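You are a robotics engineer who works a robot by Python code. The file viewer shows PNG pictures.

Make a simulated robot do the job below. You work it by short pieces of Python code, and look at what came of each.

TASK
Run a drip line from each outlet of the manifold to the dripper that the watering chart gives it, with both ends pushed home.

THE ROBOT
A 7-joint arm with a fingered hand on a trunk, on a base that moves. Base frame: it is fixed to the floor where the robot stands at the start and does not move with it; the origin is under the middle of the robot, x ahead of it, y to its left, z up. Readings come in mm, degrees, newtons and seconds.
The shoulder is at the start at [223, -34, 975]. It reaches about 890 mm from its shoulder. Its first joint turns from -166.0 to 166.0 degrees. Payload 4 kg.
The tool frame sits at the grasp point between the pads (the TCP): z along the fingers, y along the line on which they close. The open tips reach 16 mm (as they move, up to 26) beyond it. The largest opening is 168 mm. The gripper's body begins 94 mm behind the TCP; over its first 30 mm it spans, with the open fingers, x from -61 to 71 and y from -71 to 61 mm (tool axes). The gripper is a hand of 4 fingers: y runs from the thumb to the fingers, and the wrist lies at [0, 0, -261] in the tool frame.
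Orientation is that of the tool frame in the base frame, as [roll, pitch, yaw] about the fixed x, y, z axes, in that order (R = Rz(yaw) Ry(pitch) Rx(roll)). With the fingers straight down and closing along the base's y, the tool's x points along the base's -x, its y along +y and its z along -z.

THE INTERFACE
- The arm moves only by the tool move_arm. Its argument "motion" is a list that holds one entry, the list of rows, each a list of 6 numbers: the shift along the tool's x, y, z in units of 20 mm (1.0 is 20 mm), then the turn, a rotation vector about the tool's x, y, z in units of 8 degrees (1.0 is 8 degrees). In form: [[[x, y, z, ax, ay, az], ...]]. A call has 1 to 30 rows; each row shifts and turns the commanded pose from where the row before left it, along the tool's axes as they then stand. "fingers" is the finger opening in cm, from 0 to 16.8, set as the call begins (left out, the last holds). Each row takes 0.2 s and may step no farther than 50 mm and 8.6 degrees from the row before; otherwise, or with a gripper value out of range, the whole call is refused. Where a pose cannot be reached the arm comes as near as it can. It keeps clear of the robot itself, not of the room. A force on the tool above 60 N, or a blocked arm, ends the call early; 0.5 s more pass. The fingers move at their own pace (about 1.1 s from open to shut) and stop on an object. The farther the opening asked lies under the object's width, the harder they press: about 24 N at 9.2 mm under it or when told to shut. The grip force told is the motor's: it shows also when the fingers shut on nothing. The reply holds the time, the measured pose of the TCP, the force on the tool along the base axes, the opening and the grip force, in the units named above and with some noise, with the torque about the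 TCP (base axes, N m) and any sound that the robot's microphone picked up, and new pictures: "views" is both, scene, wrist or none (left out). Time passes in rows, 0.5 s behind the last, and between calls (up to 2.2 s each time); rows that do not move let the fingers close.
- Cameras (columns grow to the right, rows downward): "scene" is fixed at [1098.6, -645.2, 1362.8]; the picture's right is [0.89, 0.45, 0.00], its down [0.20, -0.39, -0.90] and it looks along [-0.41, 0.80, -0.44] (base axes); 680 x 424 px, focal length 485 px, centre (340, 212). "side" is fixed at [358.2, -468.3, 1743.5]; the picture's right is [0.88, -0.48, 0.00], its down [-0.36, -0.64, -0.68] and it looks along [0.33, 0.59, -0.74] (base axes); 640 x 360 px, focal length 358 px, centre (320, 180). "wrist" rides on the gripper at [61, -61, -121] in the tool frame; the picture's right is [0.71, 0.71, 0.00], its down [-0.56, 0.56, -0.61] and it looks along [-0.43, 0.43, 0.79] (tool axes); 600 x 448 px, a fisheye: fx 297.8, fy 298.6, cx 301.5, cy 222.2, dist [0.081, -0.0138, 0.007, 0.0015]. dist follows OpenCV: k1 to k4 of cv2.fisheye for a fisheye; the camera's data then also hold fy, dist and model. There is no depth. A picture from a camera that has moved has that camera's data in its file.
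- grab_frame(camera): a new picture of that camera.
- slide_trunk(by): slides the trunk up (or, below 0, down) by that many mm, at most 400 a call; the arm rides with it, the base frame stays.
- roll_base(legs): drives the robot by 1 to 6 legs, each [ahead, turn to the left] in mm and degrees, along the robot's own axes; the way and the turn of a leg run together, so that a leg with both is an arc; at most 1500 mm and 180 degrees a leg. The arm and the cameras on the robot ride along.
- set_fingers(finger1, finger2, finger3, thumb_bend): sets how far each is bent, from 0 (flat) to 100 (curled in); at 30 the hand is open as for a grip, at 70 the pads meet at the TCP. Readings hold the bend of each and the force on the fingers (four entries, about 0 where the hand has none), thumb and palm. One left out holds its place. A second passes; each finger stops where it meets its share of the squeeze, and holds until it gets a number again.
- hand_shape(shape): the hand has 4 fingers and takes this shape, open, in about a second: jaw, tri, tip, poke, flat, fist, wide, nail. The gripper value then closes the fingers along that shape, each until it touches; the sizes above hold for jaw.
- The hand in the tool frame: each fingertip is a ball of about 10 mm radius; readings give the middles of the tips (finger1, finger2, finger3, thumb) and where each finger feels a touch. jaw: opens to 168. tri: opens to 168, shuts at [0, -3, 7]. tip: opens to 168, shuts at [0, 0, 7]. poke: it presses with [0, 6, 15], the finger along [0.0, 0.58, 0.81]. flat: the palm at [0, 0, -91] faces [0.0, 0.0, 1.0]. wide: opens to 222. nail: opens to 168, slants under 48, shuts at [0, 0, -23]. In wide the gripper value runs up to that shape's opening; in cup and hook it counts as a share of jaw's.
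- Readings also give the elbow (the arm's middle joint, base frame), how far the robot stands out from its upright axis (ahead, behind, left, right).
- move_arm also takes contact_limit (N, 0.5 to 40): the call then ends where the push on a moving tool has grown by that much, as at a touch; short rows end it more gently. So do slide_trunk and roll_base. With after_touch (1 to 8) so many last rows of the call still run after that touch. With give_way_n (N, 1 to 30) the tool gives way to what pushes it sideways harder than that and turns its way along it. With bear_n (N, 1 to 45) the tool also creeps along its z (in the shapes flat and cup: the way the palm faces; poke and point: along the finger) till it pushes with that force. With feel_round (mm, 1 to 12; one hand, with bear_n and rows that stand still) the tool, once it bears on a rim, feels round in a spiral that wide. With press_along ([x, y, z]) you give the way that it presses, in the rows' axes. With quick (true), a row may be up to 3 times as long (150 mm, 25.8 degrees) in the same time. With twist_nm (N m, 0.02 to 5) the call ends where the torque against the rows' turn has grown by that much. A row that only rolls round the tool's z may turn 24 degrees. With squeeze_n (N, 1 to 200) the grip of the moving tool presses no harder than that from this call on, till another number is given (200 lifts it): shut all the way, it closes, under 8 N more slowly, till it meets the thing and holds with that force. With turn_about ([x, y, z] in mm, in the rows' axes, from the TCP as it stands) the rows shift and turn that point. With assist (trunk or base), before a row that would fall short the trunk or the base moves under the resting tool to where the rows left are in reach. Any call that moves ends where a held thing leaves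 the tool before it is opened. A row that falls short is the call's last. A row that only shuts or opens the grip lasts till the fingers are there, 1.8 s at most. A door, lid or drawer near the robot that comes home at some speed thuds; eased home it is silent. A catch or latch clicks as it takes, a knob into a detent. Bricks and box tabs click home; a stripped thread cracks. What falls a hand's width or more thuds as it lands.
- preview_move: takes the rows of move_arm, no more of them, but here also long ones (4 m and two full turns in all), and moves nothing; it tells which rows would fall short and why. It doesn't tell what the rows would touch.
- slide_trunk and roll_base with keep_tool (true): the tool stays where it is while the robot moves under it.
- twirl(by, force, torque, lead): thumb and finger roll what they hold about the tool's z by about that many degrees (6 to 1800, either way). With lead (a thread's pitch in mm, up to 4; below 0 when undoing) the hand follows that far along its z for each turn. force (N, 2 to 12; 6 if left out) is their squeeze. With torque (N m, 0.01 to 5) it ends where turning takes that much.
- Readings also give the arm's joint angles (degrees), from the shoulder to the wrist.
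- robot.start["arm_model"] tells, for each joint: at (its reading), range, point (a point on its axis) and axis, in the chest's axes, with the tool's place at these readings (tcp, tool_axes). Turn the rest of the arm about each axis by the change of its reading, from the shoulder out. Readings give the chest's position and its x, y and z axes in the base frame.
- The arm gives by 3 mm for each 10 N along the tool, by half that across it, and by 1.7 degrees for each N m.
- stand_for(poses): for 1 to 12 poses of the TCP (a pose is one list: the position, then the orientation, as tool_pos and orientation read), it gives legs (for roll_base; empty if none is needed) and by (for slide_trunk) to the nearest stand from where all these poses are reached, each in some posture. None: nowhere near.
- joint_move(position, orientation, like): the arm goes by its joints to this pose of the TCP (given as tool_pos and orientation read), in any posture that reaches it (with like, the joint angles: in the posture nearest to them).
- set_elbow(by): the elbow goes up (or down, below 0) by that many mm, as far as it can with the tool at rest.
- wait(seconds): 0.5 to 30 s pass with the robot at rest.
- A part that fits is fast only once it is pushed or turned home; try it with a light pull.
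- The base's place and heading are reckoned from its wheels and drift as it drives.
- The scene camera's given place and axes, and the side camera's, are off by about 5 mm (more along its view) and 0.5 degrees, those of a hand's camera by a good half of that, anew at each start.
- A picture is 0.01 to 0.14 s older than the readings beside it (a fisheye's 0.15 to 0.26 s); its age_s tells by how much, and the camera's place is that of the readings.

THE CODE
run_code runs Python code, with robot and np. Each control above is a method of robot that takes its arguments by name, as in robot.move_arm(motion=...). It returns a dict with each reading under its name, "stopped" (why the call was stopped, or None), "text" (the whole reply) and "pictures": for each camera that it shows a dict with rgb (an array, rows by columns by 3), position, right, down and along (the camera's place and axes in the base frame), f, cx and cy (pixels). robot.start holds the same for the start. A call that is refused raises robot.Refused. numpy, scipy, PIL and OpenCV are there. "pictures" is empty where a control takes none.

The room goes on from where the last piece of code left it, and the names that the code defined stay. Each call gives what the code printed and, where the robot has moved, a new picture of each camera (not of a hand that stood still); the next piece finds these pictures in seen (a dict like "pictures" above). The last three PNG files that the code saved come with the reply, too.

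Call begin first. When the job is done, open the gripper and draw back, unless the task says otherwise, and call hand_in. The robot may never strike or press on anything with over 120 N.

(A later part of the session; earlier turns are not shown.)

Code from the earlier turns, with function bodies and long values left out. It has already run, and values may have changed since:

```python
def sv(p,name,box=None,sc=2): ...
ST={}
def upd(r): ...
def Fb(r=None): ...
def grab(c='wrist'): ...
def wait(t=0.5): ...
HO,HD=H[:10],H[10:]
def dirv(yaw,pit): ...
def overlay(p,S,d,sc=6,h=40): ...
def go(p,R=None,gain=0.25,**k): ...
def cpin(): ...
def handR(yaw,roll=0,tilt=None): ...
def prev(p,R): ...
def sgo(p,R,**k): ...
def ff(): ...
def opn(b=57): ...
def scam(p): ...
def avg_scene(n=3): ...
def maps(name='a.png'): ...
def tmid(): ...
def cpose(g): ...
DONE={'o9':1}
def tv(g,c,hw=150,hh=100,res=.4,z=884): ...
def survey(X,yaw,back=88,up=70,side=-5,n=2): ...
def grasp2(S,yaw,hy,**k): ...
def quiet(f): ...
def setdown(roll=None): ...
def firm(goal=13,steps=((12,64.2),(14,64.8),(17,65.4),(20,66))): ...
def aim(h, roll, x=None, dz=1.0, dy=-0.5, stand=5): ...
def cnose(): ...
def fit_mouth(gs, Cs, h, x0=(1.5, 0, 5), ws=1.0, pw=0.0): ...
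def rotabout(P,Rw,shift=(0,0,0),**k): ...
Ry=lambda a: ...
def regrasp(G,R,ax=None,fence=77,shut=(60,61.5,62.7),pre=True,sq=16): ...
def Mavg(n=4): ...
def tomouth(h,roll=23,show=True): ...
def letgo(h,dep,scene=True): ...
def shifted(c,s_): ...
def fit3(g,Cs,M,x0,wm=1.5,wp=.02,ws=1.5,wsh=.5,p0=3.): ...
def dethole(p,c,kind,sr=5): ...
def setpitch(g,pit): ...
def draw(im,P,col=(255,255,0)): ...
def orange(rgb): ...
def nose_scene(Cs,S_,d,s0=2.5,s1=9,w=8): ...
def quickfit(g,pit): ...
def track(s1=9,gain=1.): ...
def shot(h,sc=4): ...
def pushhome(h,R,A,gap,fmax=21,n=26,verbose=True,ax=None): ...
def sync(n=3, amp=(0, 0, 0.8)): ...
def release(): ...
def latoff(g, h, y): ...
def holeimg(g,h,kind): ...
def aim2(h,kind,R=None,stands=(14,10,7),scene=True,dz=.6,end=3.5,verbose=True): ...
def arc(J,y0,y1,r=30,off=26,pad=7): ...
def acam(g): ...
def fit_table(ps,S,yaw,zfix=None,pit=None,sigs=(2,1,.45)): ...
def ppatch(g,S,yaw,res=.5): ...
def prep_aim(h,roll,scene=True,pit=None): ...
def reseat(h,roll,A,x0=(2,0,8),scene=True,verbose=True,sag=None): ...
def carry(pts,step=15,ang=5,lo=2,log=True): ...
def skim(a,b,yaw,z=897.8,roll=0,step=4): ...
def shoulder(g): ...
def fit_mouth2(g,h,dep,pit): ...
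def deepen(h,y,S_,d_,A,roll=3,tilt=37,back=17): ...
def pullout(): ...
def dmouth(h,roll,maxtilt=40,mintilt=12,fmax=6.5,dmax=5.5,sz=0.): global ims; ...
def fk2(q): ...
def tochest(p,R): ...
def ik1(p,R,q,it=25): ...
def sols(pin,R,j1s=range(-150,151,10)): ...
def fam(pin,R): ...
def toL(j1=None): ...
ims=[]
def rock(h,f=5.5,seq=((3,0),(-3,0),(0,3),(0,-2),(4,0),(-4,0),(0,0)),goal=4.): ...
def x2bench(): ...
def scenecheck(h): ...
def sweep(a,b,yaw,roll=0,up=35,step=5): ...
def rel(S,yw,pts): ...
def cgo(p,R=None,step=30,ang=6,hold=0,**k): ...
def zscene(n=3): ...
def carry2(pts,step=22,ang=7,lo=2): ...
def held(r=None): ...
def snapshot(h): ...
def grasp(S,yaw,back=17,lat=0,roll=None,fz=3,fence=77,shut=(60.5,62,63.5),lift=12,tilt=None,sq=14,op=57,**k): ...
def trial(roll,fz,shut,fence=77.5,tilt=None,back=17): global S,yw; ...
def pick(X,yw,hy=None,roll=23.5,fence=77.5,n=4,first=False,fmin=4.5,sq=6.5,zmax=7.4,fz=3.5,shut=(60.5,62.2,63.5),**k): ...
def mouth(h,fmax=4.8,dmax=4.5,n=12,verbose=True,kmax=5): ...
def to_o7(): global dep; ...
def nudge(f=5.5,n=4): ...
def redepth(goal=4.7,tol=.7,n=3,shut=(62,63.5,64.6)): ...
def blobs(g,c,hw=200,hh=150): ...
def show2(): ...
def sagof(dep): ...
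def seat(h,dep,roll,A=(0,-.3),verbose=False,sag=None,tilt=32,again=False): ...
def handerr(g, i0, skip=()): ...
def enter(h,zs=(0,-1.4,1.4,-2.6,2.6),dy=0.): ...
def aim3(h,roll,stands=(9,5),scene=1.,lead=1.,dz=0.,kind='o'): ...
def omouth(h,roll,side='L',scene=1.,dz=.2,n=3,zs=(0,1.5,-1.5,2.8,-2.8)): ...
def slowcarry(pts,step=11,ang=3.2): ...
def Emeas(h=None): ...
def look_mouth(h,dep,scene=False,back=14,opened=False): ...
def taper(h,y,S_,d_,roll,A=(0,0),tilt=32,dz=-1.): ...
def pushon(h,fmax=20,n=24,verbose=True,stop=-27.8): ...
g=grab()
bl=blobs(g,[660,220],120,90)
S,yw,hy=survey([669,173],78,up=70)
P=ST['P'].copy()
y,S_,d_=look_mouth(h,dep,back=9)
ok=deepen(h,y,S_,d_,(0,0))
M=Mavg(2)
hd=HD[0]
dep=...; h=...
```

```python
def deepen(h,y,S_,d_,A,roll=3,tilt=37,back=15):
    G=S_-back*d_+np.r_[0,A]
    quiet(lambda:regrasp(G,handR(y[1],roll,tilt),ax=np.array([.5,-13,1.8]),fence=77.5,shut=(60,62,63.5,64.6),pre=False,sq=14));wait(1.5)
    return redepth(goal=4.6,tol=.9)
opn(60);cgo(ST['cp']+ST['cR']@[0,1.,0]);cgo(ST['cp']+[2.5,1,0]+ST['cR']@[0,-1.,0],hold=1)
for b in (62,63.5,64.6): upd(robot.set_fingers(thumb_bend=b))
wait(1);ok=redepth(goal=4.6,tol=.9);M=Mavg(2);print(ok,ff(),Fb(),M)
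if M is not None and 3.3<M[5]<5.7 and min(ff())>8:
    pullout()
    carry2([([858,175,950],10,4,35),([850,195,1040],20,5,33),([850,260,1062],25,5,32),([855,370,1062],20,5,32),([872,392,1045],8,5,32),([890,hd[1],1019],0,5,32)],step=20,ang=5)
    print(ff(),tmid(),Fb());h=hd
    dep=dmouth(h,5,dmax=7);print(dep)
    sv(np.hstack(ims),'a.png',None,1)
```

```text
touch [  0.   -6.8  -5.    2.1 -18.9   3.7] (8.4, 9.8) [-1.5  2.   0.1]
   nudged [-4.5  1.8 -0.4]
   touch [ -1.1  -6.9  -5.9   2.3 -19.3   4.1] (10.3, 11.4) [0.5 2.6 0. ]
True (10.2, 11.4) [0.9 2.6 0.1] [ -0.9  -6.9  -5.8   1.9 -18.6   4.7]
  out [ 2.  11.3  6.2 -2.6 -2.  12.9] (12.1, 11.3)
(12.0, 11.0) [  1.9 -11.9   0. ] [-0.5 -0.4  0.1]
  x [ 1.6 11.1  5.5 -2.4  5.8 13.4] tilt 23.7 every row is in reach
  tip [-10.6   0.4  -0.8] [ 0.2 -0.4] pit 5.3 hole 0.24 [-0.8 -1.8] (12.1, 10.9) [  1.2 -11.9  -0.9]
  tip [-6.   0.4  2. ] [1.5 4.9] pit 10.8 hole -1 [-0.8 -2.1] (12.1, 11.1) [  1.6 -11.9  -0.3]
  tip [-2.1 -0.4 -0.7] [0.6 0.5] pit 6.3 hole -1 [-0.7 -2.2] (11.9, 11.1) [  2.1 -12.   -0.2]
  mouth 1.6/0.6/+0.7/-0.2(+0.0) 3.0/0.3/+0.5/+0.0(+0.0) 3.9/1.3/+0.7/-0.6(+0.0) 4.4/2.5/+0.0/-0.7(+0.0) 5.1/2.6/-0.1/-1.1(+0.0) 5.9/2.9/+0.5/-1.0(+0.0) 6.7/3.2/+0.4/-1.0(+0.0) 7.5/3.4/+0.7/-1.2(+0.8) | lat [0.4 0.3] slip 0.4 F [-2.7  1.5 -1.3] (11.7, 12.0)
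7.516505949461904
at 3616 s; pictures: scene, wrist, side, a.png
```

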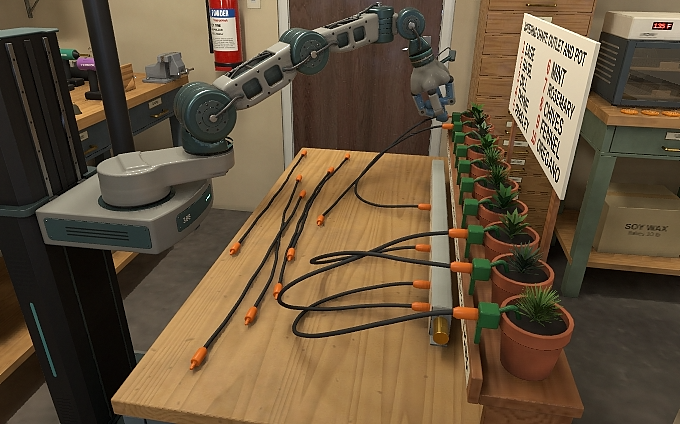

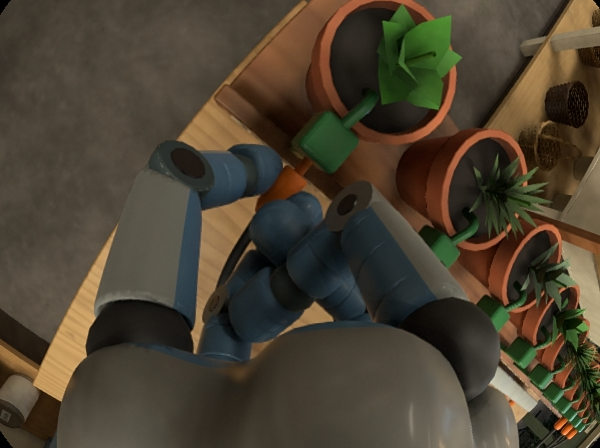

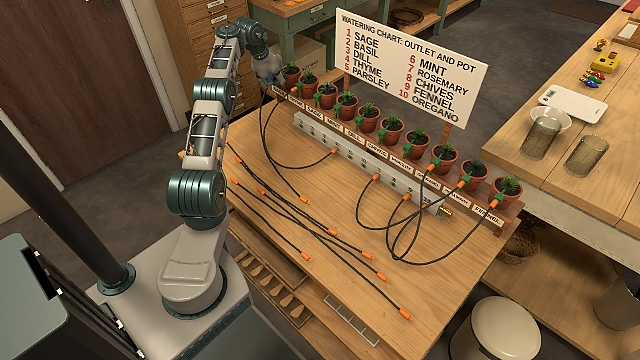

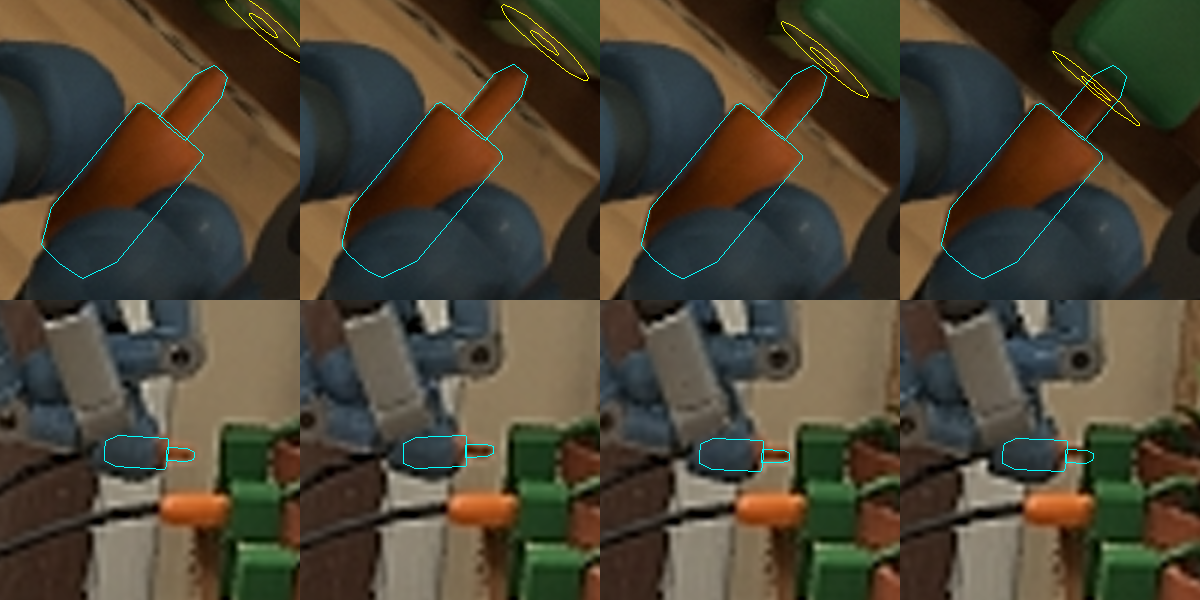

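```python
print(ST['p']-ST['cp'],ST['E'],ST['r']['joint angles'],ST['r']['chest position'])
dep=mouth(h,fmax=6.3,dmax=11,kmax=6);print(ST['p']-ST['cp'],ST['r']['joint angles'])
sv(snapshot(h),'a.png',None,1)
```

```text
[-4.6 -0.8 -0.7] [ 0.1  0.9 -0.1] [-39.5, 0.9, 57.3, 28.8, 32.5, 69.1, 97.8] [220.3, 10.1, 1088.4]
  mouth 8.1/4.1/-0.4/-1.0(+0.0) 9.1/3.9/-0.5/-1.4(+0.8) 11.3/3.7/-0.4/-0.5(-0.6) | lat [ 1.4 -0.3] slip -0.8 F [-3.7 -0.4 -0.5] (12.9, 11.7)
[-6.2 -0.8 -1.2] [-39.3, 0.5, 59.4, 25.4, 34.4, 70.1, 96.1]
at 3618 s; pictures: scene, wrist, side, a.png
```

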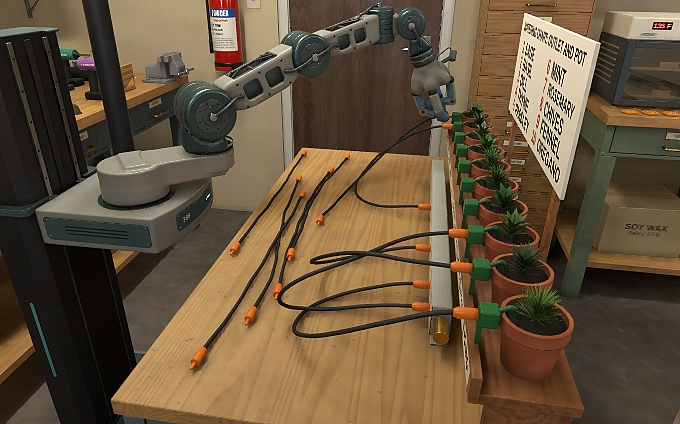

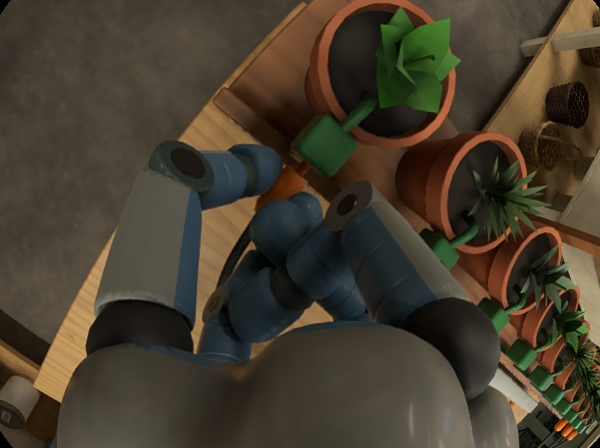

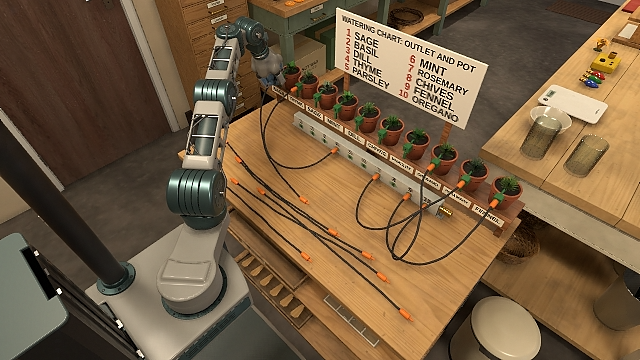

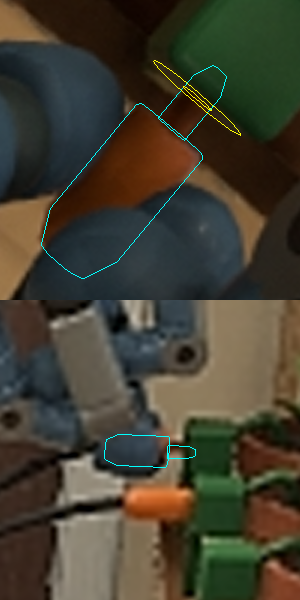

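```python
print(prev(h+[-25,0,0],handR(0,11,34)));print(fam(h+[-30,0,0],handR(0,11,34)))
cgo(ST['cp']+[-2,0,0],hold=1);print(Fb(),ST['p']-ST['cp'])
L=seat(h,5,11,verbose=True,tilt=34);show2()
```

```text
every row is in reach
((np.float64(52.4822954028167), array([-30. , -12.1,  35.4,  72.6,  19.7,  38. , 119.5])), (np.float64(57.508501764262235), array([-60. ,  29.5,  39.1,  66.2,  11.8,  39.6, 114.5])))
[-2.8 -0.8 -0.4] [-4.2 -0.8 -1.5]
  in mouth [ 5.9 -0.7  3.8  1.3  0.3] E [-3.  -1.4 -0.5]
  gripped dz -1.0 [-4.9 -0.5  0.1] (12.9, 8.8) [  4.8  -5.1   7.8   4.  -14.    9.3] tz -0.10253395703445953
  gripped dz -3.6 [-1.4  0.4 -0.1] (4.4, 6.2) [  6.3  -4.9  -0.2   5.2 -12.5   5.8] tz 2.613945288821659
  level 2.8 [-4.   0.1 -0.9] (4.7, 7.3) [[7.0, -5.0, 1.0], [5.1, -11.8, 6.2]]
   [-36.4   0.1  -4.4] F [-4.1  0.6 -1.3] (5.0, 6.5) [ 4.2 -7.7 -0.4] []
   [-36.6   2.1  -4. ] F [-8.   0.3 -1.2] (7.2, 8.8) [ 5.4 -8.1  2.4] []
   [-34.7   2.4  -3.9] F [-9.2  0.2 -1.9] (8.5, 8.2) [ 4.8 -8.9  1. ] []
   [-34.4   2.4  -3.3] F [-12.7  -0.1  -0.6] (9.3, 9.9) [ 5.3 -8.8  4.2] []
   [-30.3   2.2  -6.3] F [-10.1  -0.5  -1.5] (10.1, 8.2) [ 4.5 -8.4  0.9] []
   [-29.7   0.7  -4. ] F [-14.   -2.8  -1.6] (14.2, 11.0) [ 4.9 -8.3  2.3] []
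   [-29.6   0.7  -3.9] F [-17.9  -2.9  -3. ] (15.7, 12.6) [ 5.  -9.3  2.5] []
   [-29.4   0.5  -4.4] F [-20.   -1.8  -0.4] (15.0, 12.7) [ 4.8 -9.4  2.5] []
   [-28.4   1.9  -4. ] F [-20.5  -2.6   0.3] (15.9, 12.7) [ 4.8 -8.9  2.4] []
   [-28.5   2.2  -3.8] F [-20.5  -3.2  -1.4] (16.7, 12.8) [ 5.  -8.6  3. ] []
   [-28.4   1.9  -3.8] F [-19.9  -1.5  -1.4] (15.4, 13.3) [ 4.9 -9.1  2.9] []
   [-28.5   1.5  -3.8] F [-19.7  -0.9  -0.9] (14.3, 14.0) [ 5.  -9.3  3.1] []
   [-28.3   1.5  -4.1] F [-20.3  -1.7   0. ] (16.2, 13.7) [ 4.8 -9.3  2.4] []
  end: at [-28.4   1.8  -3.9] F [-20.1  -1.8  -0.9] steps 13 from -36.4 touch [[4.8, -5.8, -0.8], [4.9, -12.9, 5.5]] (16.2, 13.7)
at 3657 s; pictures: scene, wrist, side, a.png
```

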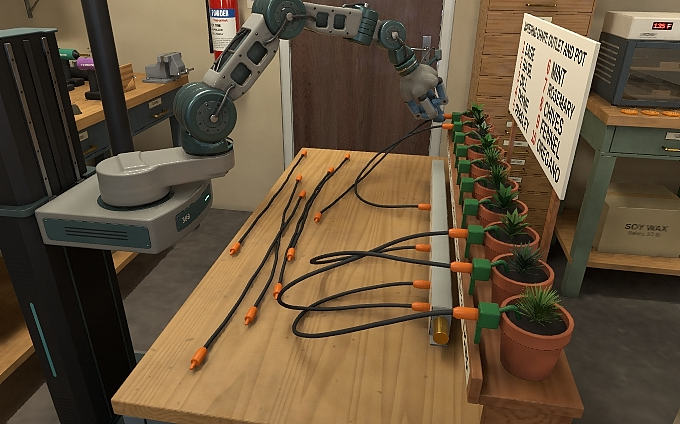

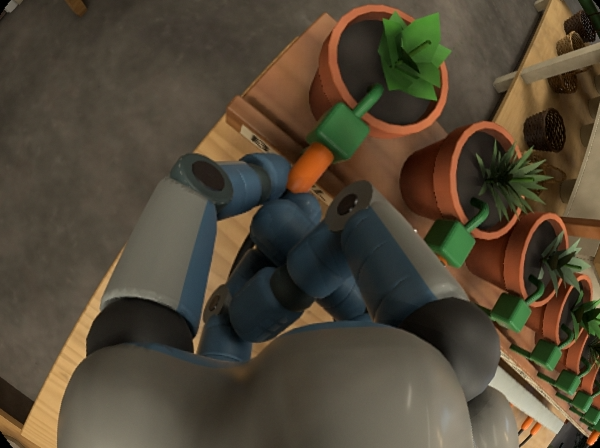

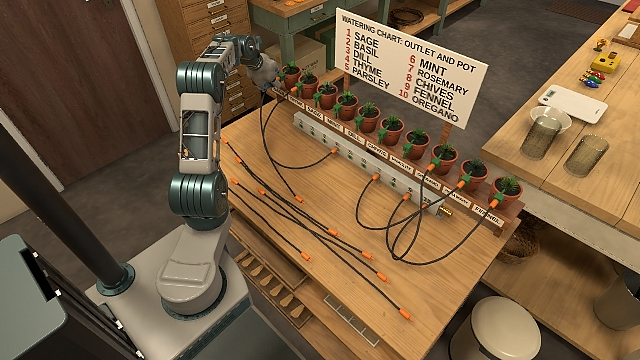

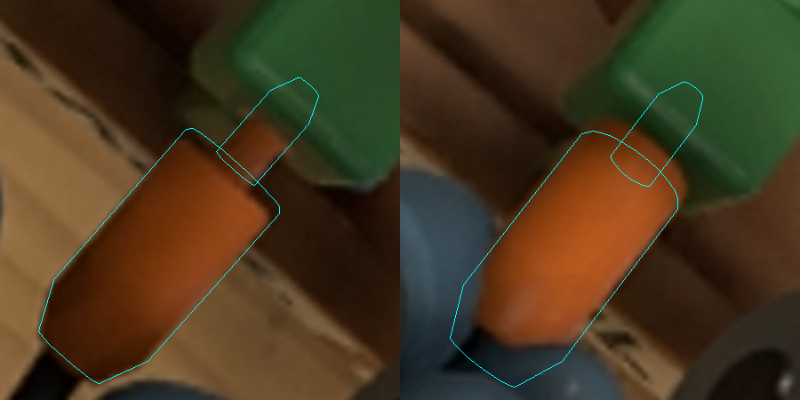

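```python
DONE['d1']=1
release();go(ST['cp']+[-30,0,45]);sgo([800,300,1100],handR(0,12));print(ST['r']['joint angles'])
sgo([740,150,1080],handR(-20,15));print(ST['r']['joint angles'])
if ST['r']['joint angles'][1]<20: toL()
sgo([665,90,1000],handR(-45,18));print(ST['r']['joint angles']);wait(.5);g=grab();bl=blobs(g,[680,0],100,80);print(bl)
sv(tv(g,[690,20],130,100,.4),'a.png',None,1)
```

```text
off [-4.3 -1.9 -0.8  0.2 -0.3  0.2] [-39.6, -3.2, 23.3, 79.1, 21.7, 42.8, 117.3]
[-35.8, -3.1, -0.7, 104.3, 14.9, 44.4, 120.0]
[-34.8, 4.4, -27.0, 132.8, 19.6, 41.9, 127.9]
like [-90.  89.  -0. 108.  -2.  39. 117.] 39
None [-84.8, 83.9, -3.3, 111.4, -1.8, 38.7, 117.2] [-0.2  0.6  0.4]
[-94.3, 89.0, -7.5, 134.2, 13.6, 20.3, 137.6]
[(array([665.1, -28.2]), np.float64(-91.79152910509873), np.int32(1182))]
at 3671 s; pictures: scene, wrist, side, a.png
```

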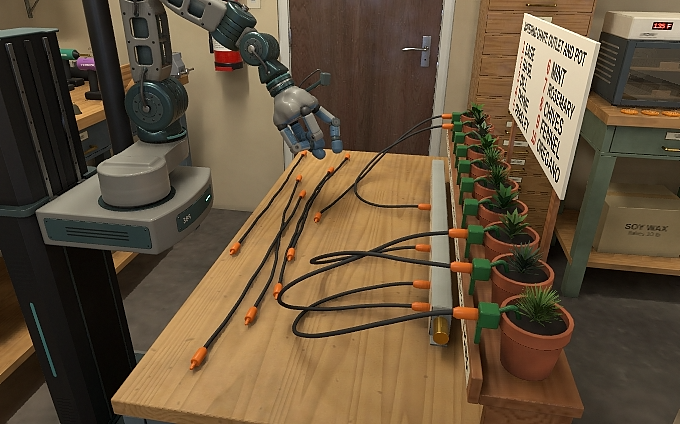

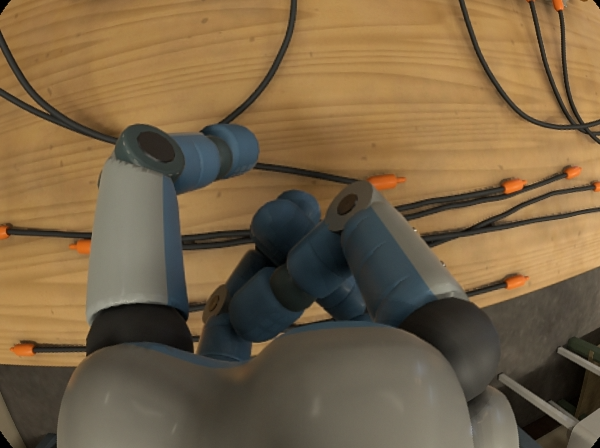

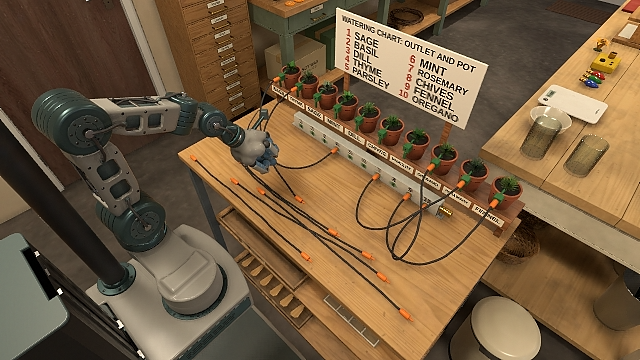

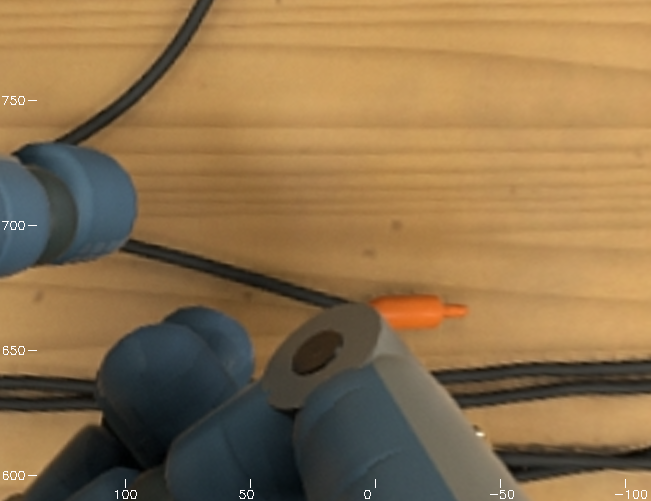

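```python
sweep([655,30],[[653,-3],[690,-6],[738,-8]],-45)
sgo([725,60,980],handR(-55,18));wait(.5);g=grab();bl=blobs(g,[735,-20],100,80);print(bl)
X,yaw,_=min(bl,key=lambda b:np.linalg.norm(b[0]-[745,-30]))
print(fam([X[0],X[1]+17,886],handR(yaw,24))[1])
sv(tv(g,[720,20],130,100,.4),'a.png',None,1)
```

```text
thumb z 891.3 891.3
[(array([753.7, -35.9]), np.float64(-72.04446233400475), np.int32(1410))]
(np.float64(13.052001833018153), array([-120. ,  119. ,   41.2,   94.3,   23.1,   12.4,  158.9]))
at 3684 s; pictures: scene, wrist, side, a.png
```

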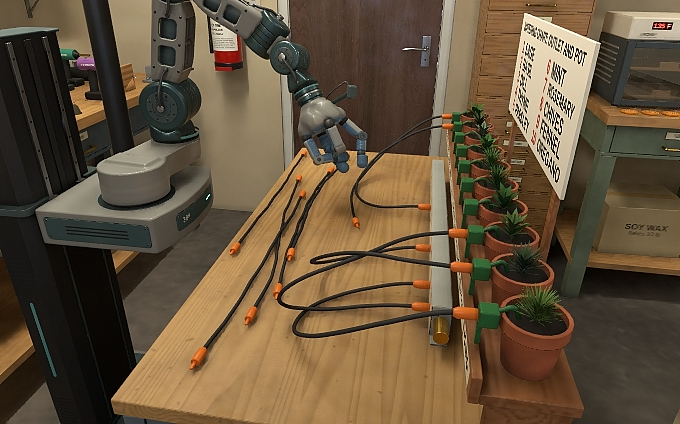

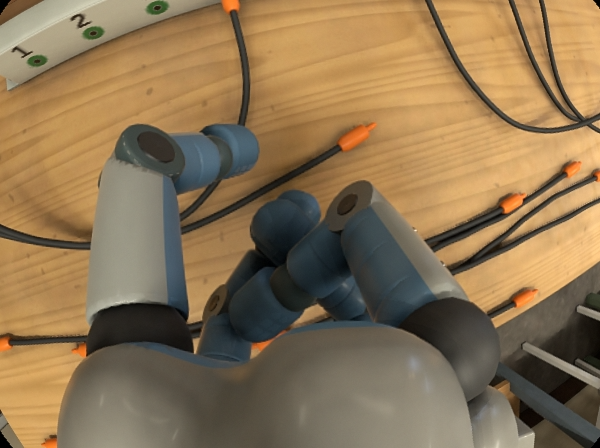

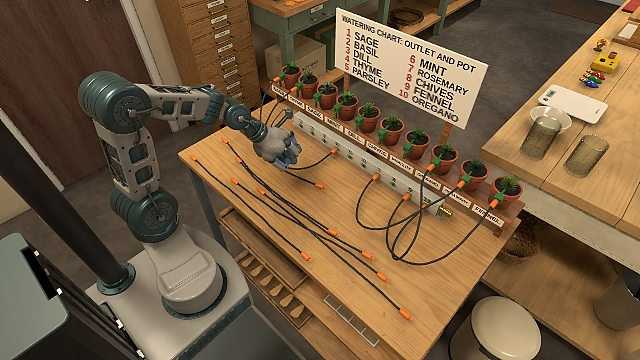

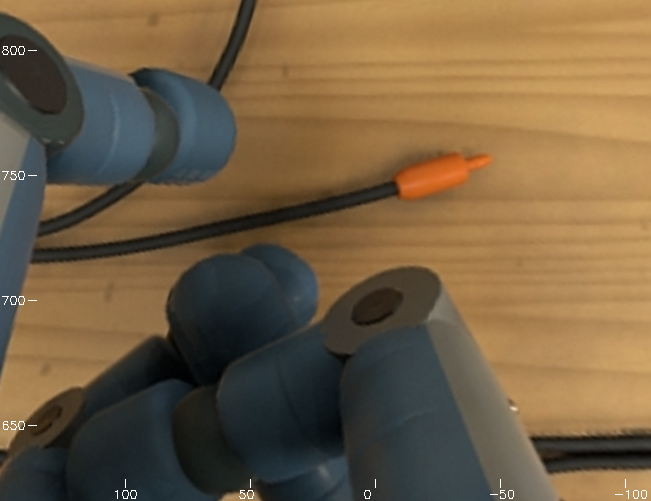

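```python
h=HO[1]
S,yw,hy=survey(X,yaw,up=60,back=70);P=ST['P'].copy()
ok=pick(S,yw,hy-1,n=5,zmax=6.95,sq=8,fmin=5.,roll=24);print(ok,ST['r']['time'])
if ok:
    c=cpin();slowcarry([([c[0]+10,c[1]+18,914],-60,23),([782,62,919],-36,21),([822,132,917],-13,20),([856,h[1],904],1,19)])
    dep=omouth(h,19,side='R',n=2)
else: sv(P,'a.png',None,1)
```

```text
survey [752.9 -31.5 886.3] -72.5 0.09 cable {33: np.float64(0.5), 43: np.float64(1.0), 53: np.float64(1.5), 63: np.float64(2.5), 73: np.float64(3.2)} hand yaw -72.5
down 2.6 (3.0, 0.1) [890.2 896.2] shut 3.7 (5.4, 8.6) [891.4 891. ] up (2.5, 2.1) [77.0, 62.0]
   hold [  0.9  -6.2   3.3   0.4 -18.7   5.9] (8.7, 8.4)
True 3698.4
   c -60 (8.6, 8.5) [[0.9, -5.6, 3.1], [0.7, -19.2, 6.0]]
   c -36 (8.8, 8.4) [[1.2, -5.7, 2.5], [0.1, -19.0, 6.2]]
   c -13 (9.0, 8.4) [[1.9, -6.5, 3.6], [-0.1, -19.0, 6.1]]
   c 1 (9.0, 8.4) [[1.4, -6.5, 2.7], [-0.2, -18.7, 6.0]]
   aim 9 m -1 hole-nose [11.5  1.7] read [-0.2  0.5  1.1] vis None E [-0.2  0.5  1.6] scene -1.6 x [ 2.8 12.8  0.2 -0.5 -4.1 16.9] (9.0, 8.6)
   aim 5 m 0.87 hole-nose [5.2 1.1] read [-0.6  0.1  1.1] vis [-0.7 -0.9  1.4] E [-0.7 -0.8  1.5] scene 1.4 x [ 2.8 12.9  0.2 -0.5 -1.6 17.3] (9.0, 8.5)
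   probe z 0.2 dep 2.3 slip -0.1 [-0.5 -0.  -0.3] [-1.5  0.  -0.8] (8.5, 8.5)
  mouth 2.7/2.8/+0.2/+0.1(+0.0) 3.7/3.2/+1.2/+0.1(+0.0) 3.2/4.2/+0.1/-0.6(+0.8) 3.8/4.7/-0.1/+0.2(-0.6) 4.7/2.7/+0.4/-0.9(+1.5) 5.2/4.6/-0.7/+0.6(+0.0) 5.1/5.2/+0.0/+3.0(-1.2) 5.5/4.7/+0.7/-0.5(+2.0) | lat [ 0.1 -0.2] slip 0.6 F [-4.8  0.5  0.6] (8.6, 9.3)
at 3716 s; pictures: scene, wrist, side, a.png
```

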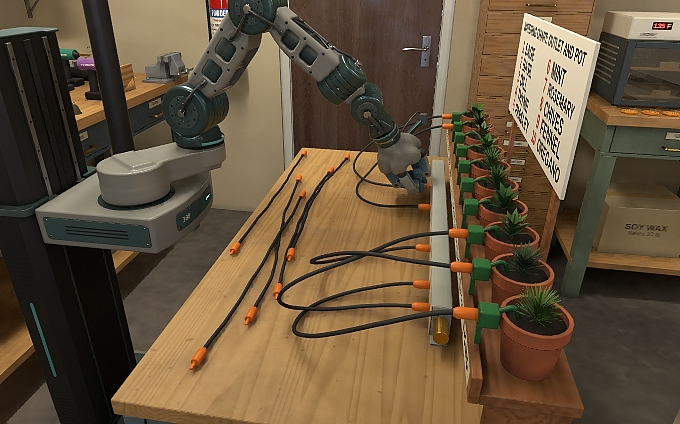

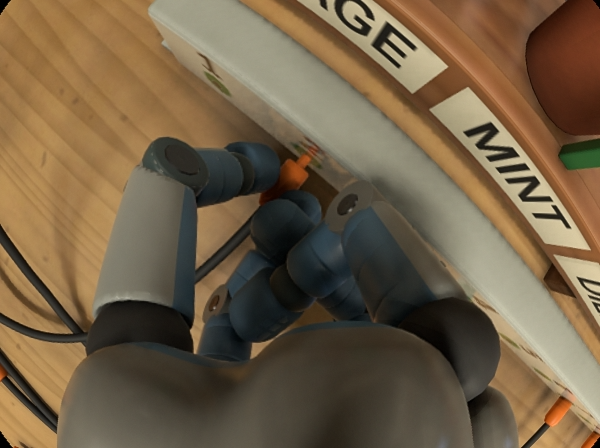

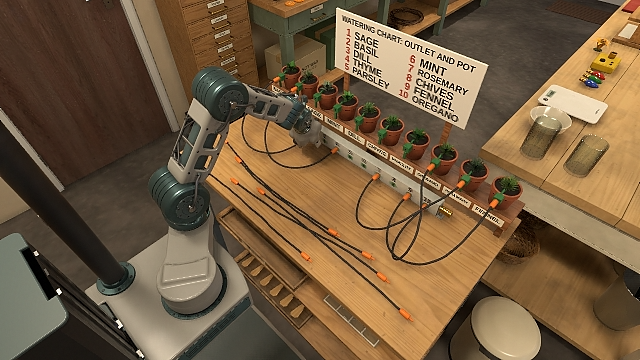

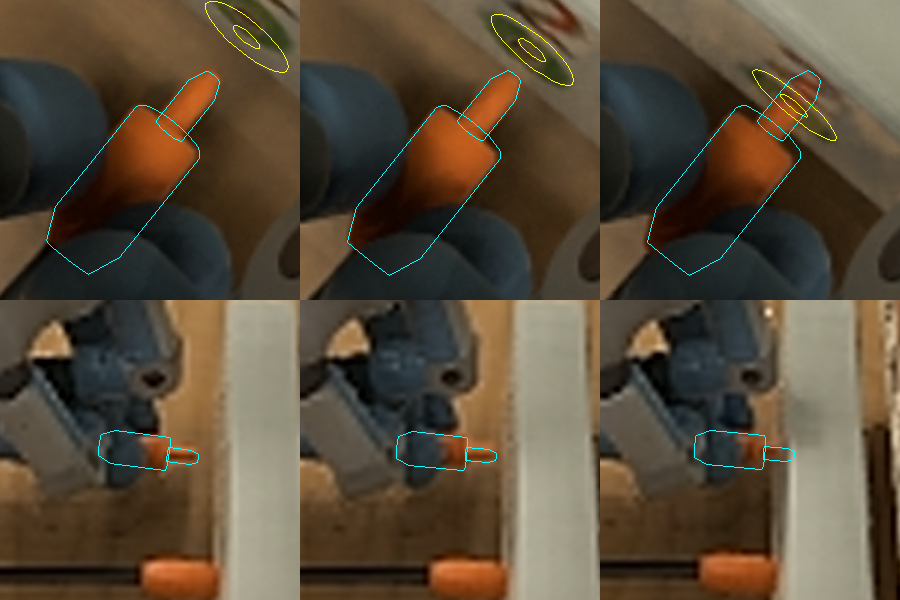

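```python
L=seat(h,dep-.3,16,verbose=False,sag=2);show2()
```

```text
E read [-0.8  0.1  1.5] vis [-1.1 -1.3  1.6]
  in mouth [ 5.2 -1.5  4.2 -1.6 -0.6] E [-1.  -0.8  1.6]
  gripped dz -1.0 [-3.5  1.  -0.3] (3.8, 5.9) [  7.1  -5.    2.9   4.9 -12.9   6.9] tz 1.7755858390085195
  level 1.5 [-4.6  0.8 -0.9] (4.0, 6.3) [[7.8, -4.6, 3.1], [5.1, -12.7, 6.6]]
  end: at [-29.1   0.7  -5.9] F [-21.4   0.1  -0.3] steps 14 from -37.0 touch [[5.5, -5.8, -3.0], [4.9, -14.9, 2.5]] (18.3, 15.0)
at 3741 s; pictures: scene, wrist, side, a.png
```

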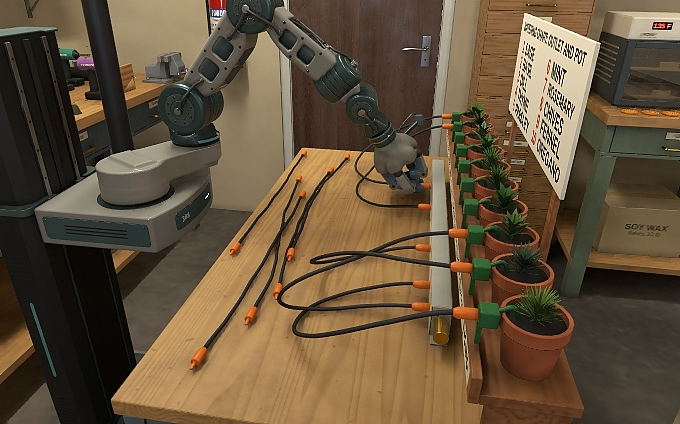

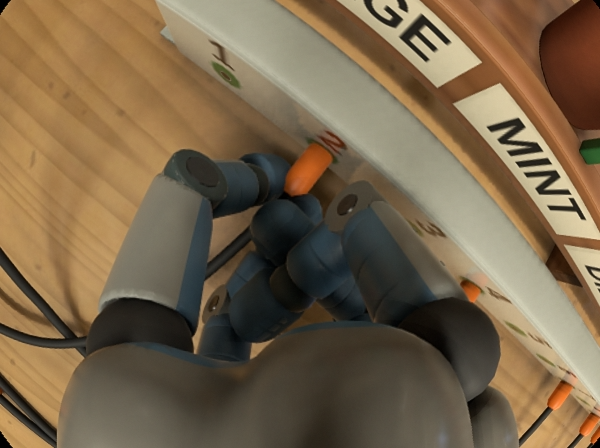

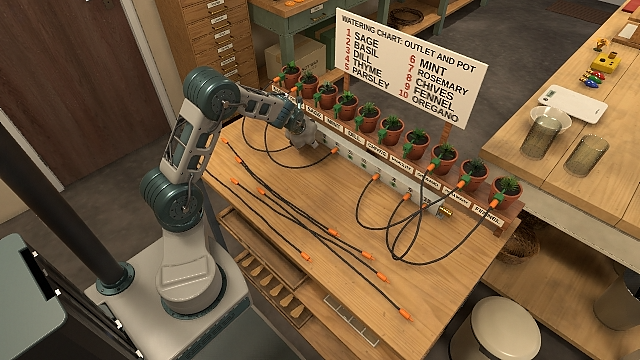

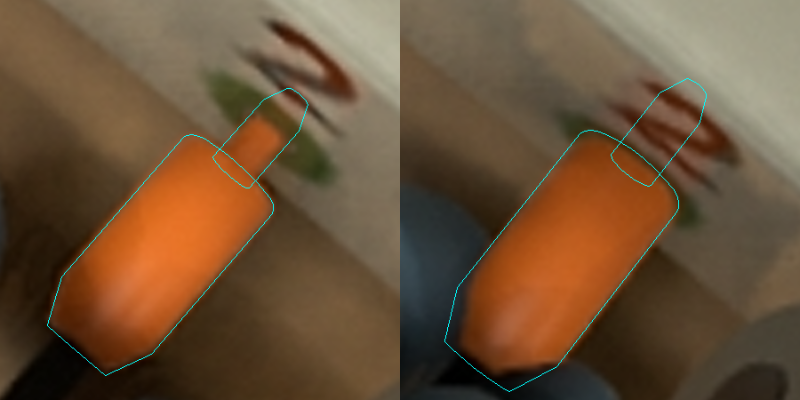

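```python
DONE['o2']=1
release(); go(ST['cp']+[-5,-15,60]); sgo([810,120,1085],handR(0,15)); sgo([760,380,1110],handR(20,20)); Cs,Ss=maps('a.png'); print(ST['r']['joint angles'])
c=scam(avg_scene(3));sv(np.hstack([overlay(c,hh,dirv(0,0),8,20) for hh in (HO[1],HD[0],HD[1])]),'b.png',None,1)
```

```text
[-66.5, 48.9, 9.7, 91.8, -25.6, 44.4, 117.9]
at 3751 s; pictures: scene, wrist, side, a.png, b.png
```

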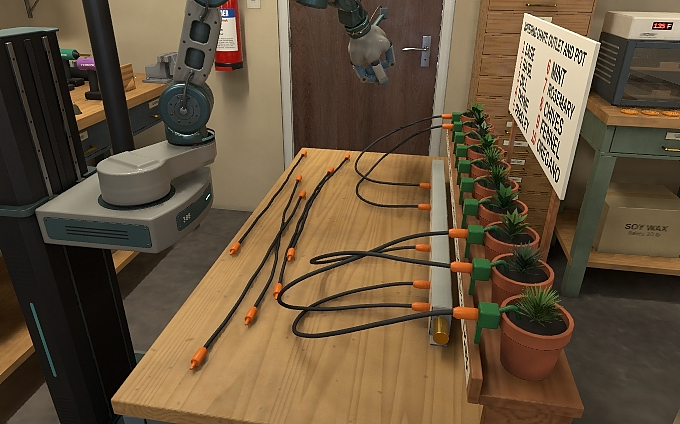

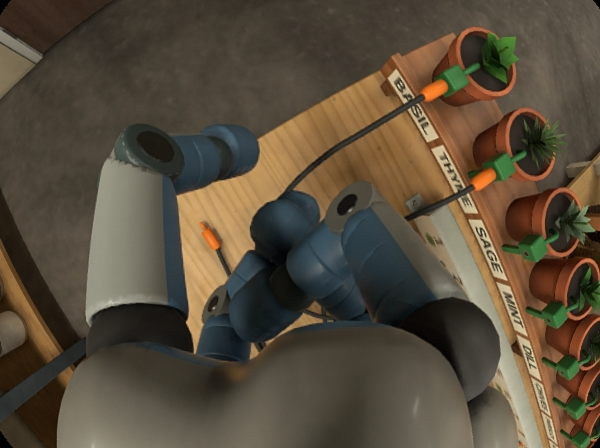

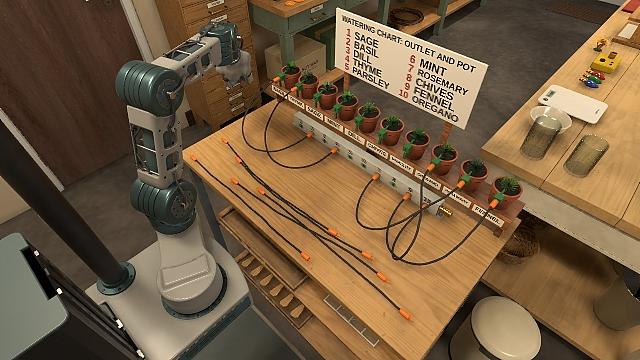

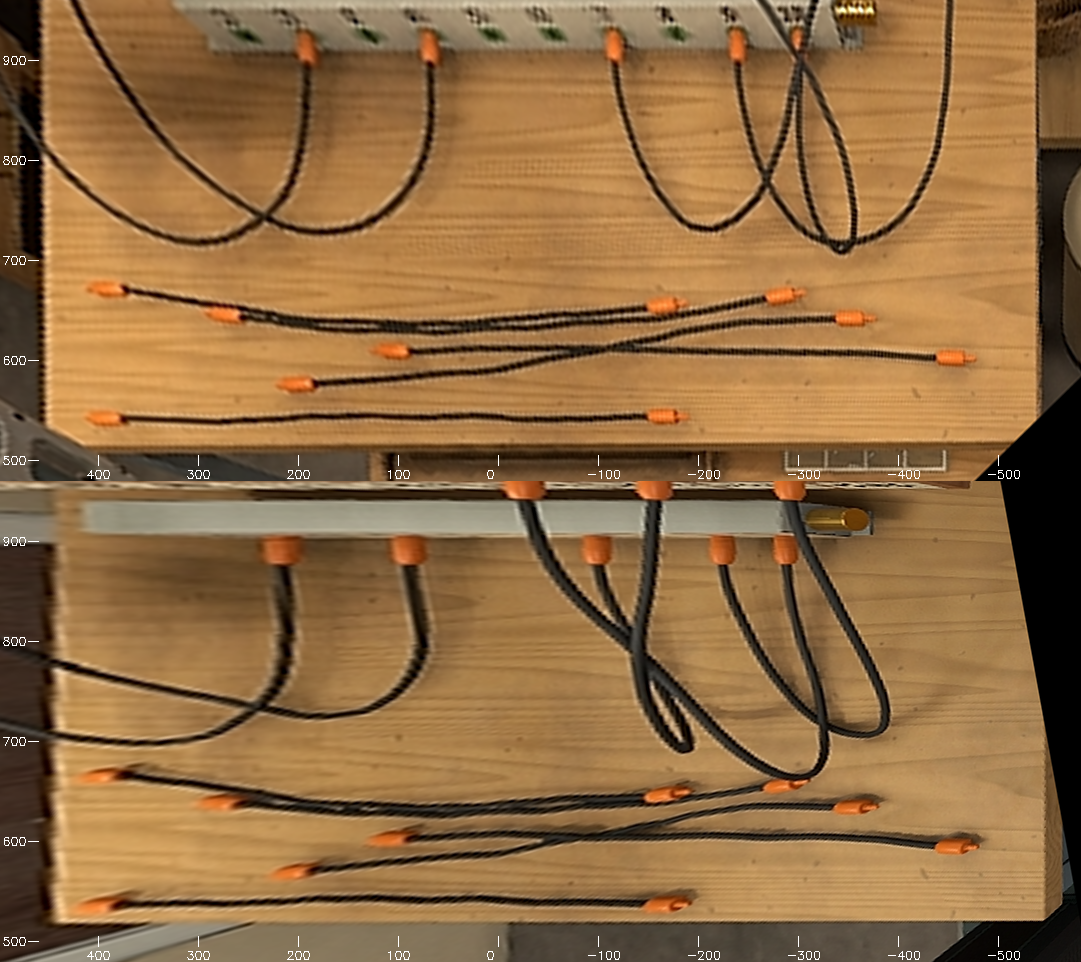

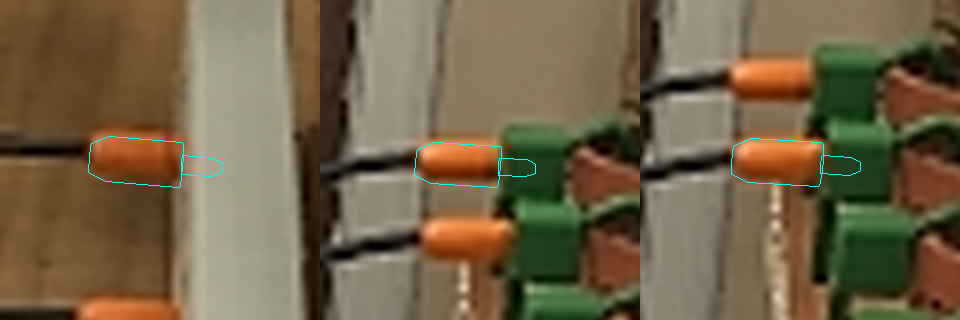

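```python
sgo([650,330,1090],handR(30,10));sgo([630,300,990],handR(30,0))
sweep([640,310],[[653,300],[658,275],[654,254],[622,252]],30)
sgo([590,180,975],handR(65,18));wait(.5);g=grab();bl=blobs(g,[620,250],120,90);print(bl)
sv(tv(g,[630,250],130,90,.35),'a.png',None,1)
```

```text
thumb z 892.6 892.7
[(array([675.1, 350.9]), np.float64(-105.50288078630612), np.int32(782)), (array([618.3, 282.2]), np.float64(90.94373904727581), np.int32(1403)), (array([575.3, 203. ]), np.float64(76.9493707569859), np.int32(722))]
at 3767 s; pictures: scene, wrist, side, a.png
```

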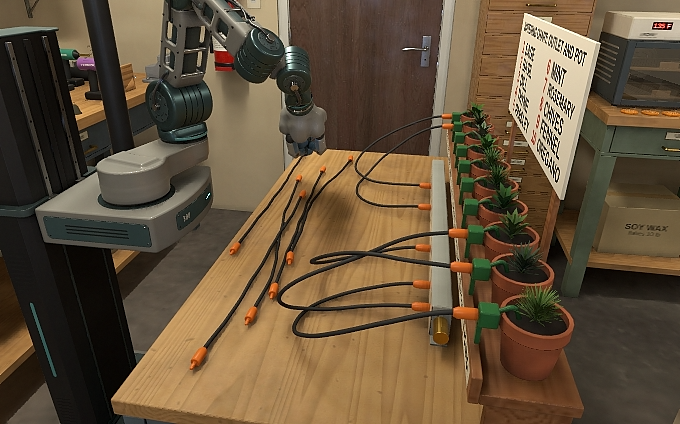

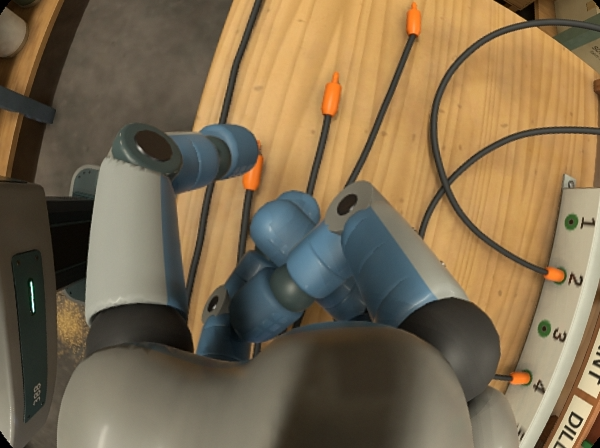

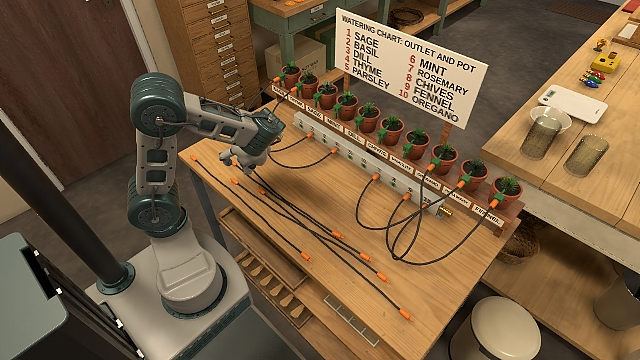

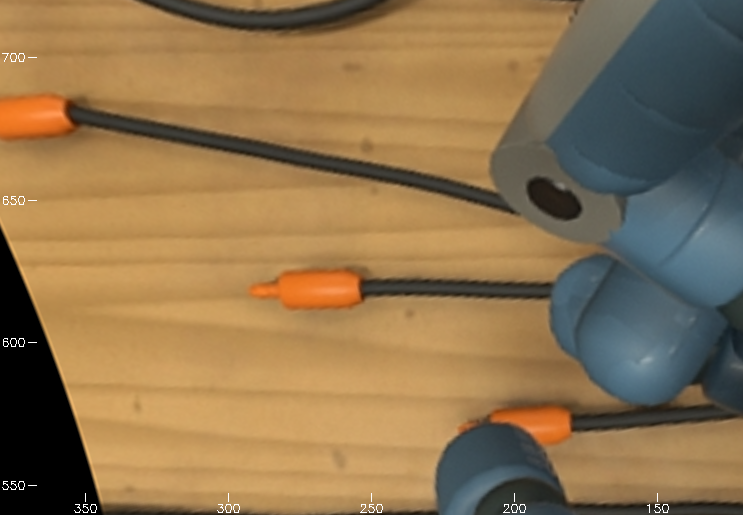

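```python
h=HO[0]
S,yw,hy=survey([618,282],90,up=75);P=ST['P'].copy()
ok=pick(S,yw,hy,n=4,sq=8,fmin=4.5,zmax=7.5,roll=24);print(ok,ST['r']['time'])
if ok:
    c=cpin();slowcarry([([c[0]+8,c[1]-25,912],78,22),([680,178,926],50,19),([760,165,930],22,15),([825,205,925],5,12),([856,h[1],906],0,11)],step=14,ang=4)
    print(Fb());dep=omouth(h,11,side='L',n=3)
else: sv(P,'a.png',None,1)
```

```text
survey [617.3 278.9 886.3] 91.3 0.2 cable {33: np.float64(0.2), 43: np.float64(0.2), 53: np.float64(0.5), 63: np.float64(1.2), 73: np.float64(1.5)} hand yaw 91.3
down 2.9 (3.5, 0.1) [890.7 897. ] shut 5.6 (4.6, 10.1) [890.2 889.6] up (4.2, 3.9) [77.0, 63.0]
   hold [  3.   -5.9   3.1   0.  -19.2   7. ] (4.1, 3.8)
down 3.0 (3.3, 0.1) [888.5 894.3] shut 4.3 (4.8, 8.2) [890.7 891.3] up (6.0, 5.5) [77.0, 63.0]
   hold [  1.9  -6.1   1.7  -0.1 -19.2   6.7] (6.2, 5.6)
True 3800.1
   c 78 (6.0, 5.5) [[0.8, -5.8, 2.2], [0.1, -18.1, 7.2]]
   c 50 (6.0, 5.4) [[1.1, -5.3, 2.2], [0.1, -18.5, 7.0]]
   c 22 (6.1, 5.5) [[-0.4, -5.9, 1.9], [0.6, -17.7, 6.5]]
   c 5 (6.2, 5.7) [[0.2, -5.5, 1.6], [0.3, -19.3, 7.0]]
   c 0 (6.2, 5.7) [[0.5, -6.2, 2.5], [-0.3, -18.8, 7.2]]
[-0.8  0.1  0.5]
   aim 9 m 0.9 hole-nose [ 8.9 -0.8] read [0.4 1.4 1.4] vis [0.3 0.7 2.7] E [0.3 0.7 2.5] scene -0.2 x [ 2.8 12.7  0.2  0.  -0.4 17.3] (6.5, 5.8)
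   aim 5 m 0.87 hole-nose [ 5.8 -1.1] read [0.5 1.4 1.2] vis [-0.6  1.7  2.1] E [0.1 1.4 2.2] scene -1.1 x [ 2.8 12.9  0.2 -0.2 -2.5 17.4] (6.6, 5.7)
   probe z 0.2 dep 2.6 slip -0.5 [-0.6 -0.1  0. ] [-1.7 -0.3 -0.3] (7.0, 5.8)
  mouth 3.2/2.5/-0.3/+0.2(+0.0) 2.7/3.1/-0.6/+0.3(+0.0) 3.8/3.9/-1.2/-0.2(+0.8) 4.3/4.4/-1.1/+0.4(-0.6) 5.5/2.7/+0.0/-0.6(+1.5) 5.9/3.1/+0.0/+0.2(+0.0) | lat [-0.9  0.2] slip 0.5 F [-3.1  0.   0.2] (6.5, 6.2)
at 3818 s; pictures: scene, wrist, side, a.png
```

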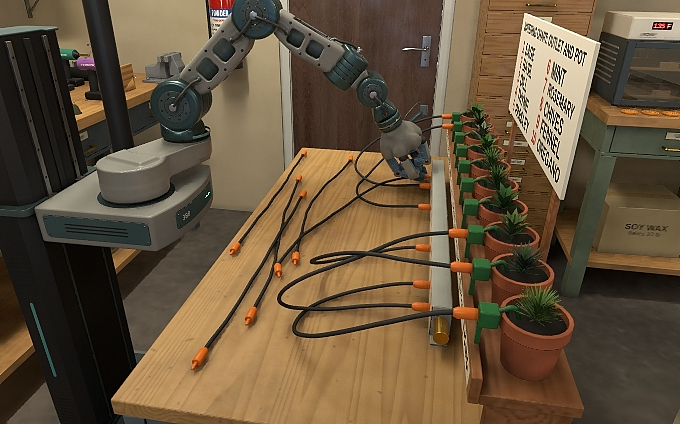

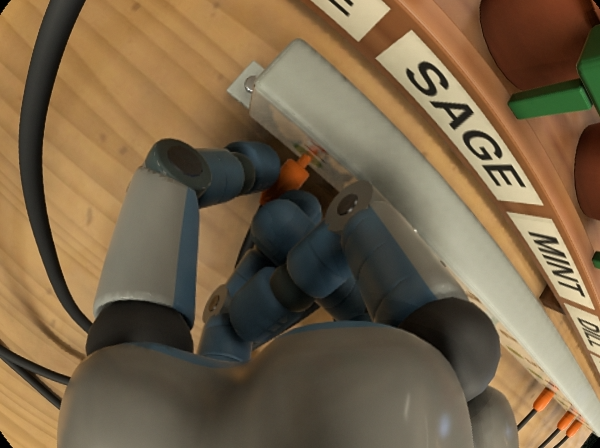

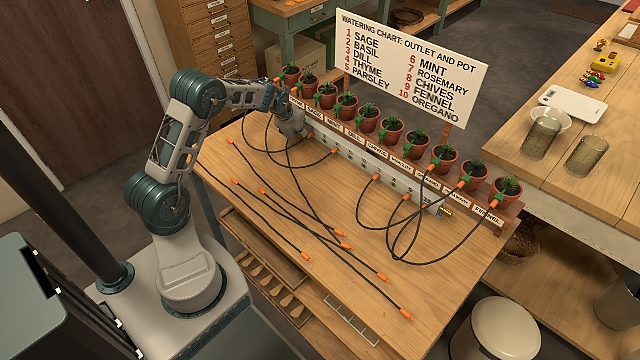

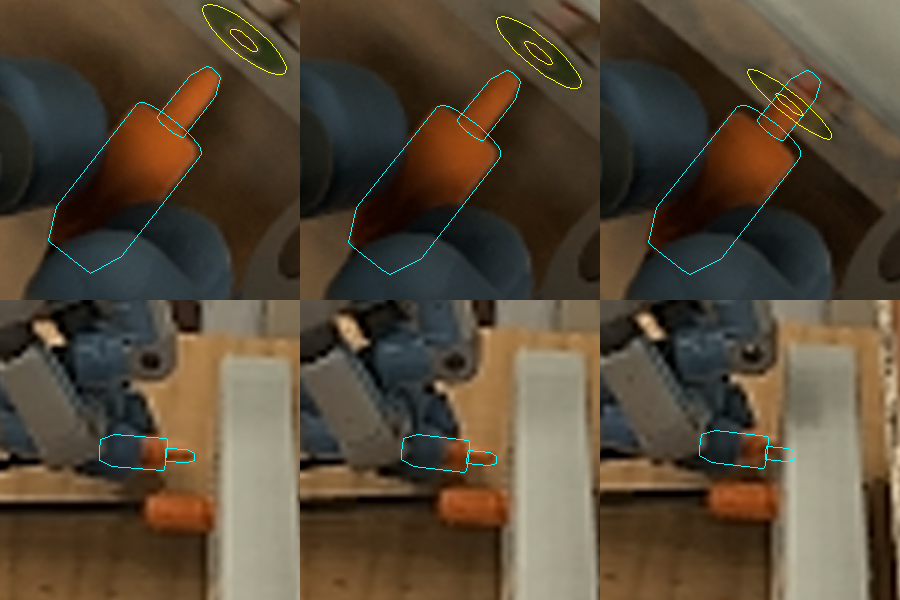

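```python
L=seat(h,dep-.3,8,verbose=False,sag=2);show2()
```

```text
in mouth [5.1 5.1 4.1 1.1 0.1] E [0.8 1.6 2.7]
  loose [-3.3  0.5  0.6] (0.0, 5.0) [None, [5.9, -10.9, 6.8]]
  gripped dz -1.0 [-6.   1.   0.9] (0.0, 6.2) None tz None
  gripped dz -2.5 [-2.6  1.3  0. ] (3.0, 6.5) [  6.   -4.   -1.    6.  -12.3   4.8] tz 3.720718148325928
  level 3.4 [-4.6 -0.2 -0.4] (4.0, 6.9) [[6.5, -4.3, 0.8], [6.3, -11.2, 4.6]]
  riding up
  end: at [-32.1   0.8  -4.5] F [-16.7   0.    1. ] steps 9 from -39.6 touch [[6.4, -4.0, -1.2], [5.1, -11.5, 3.7]] (10.6, 8.8)
at 3853 s; pictures: scene, wrist, side, a.png
```

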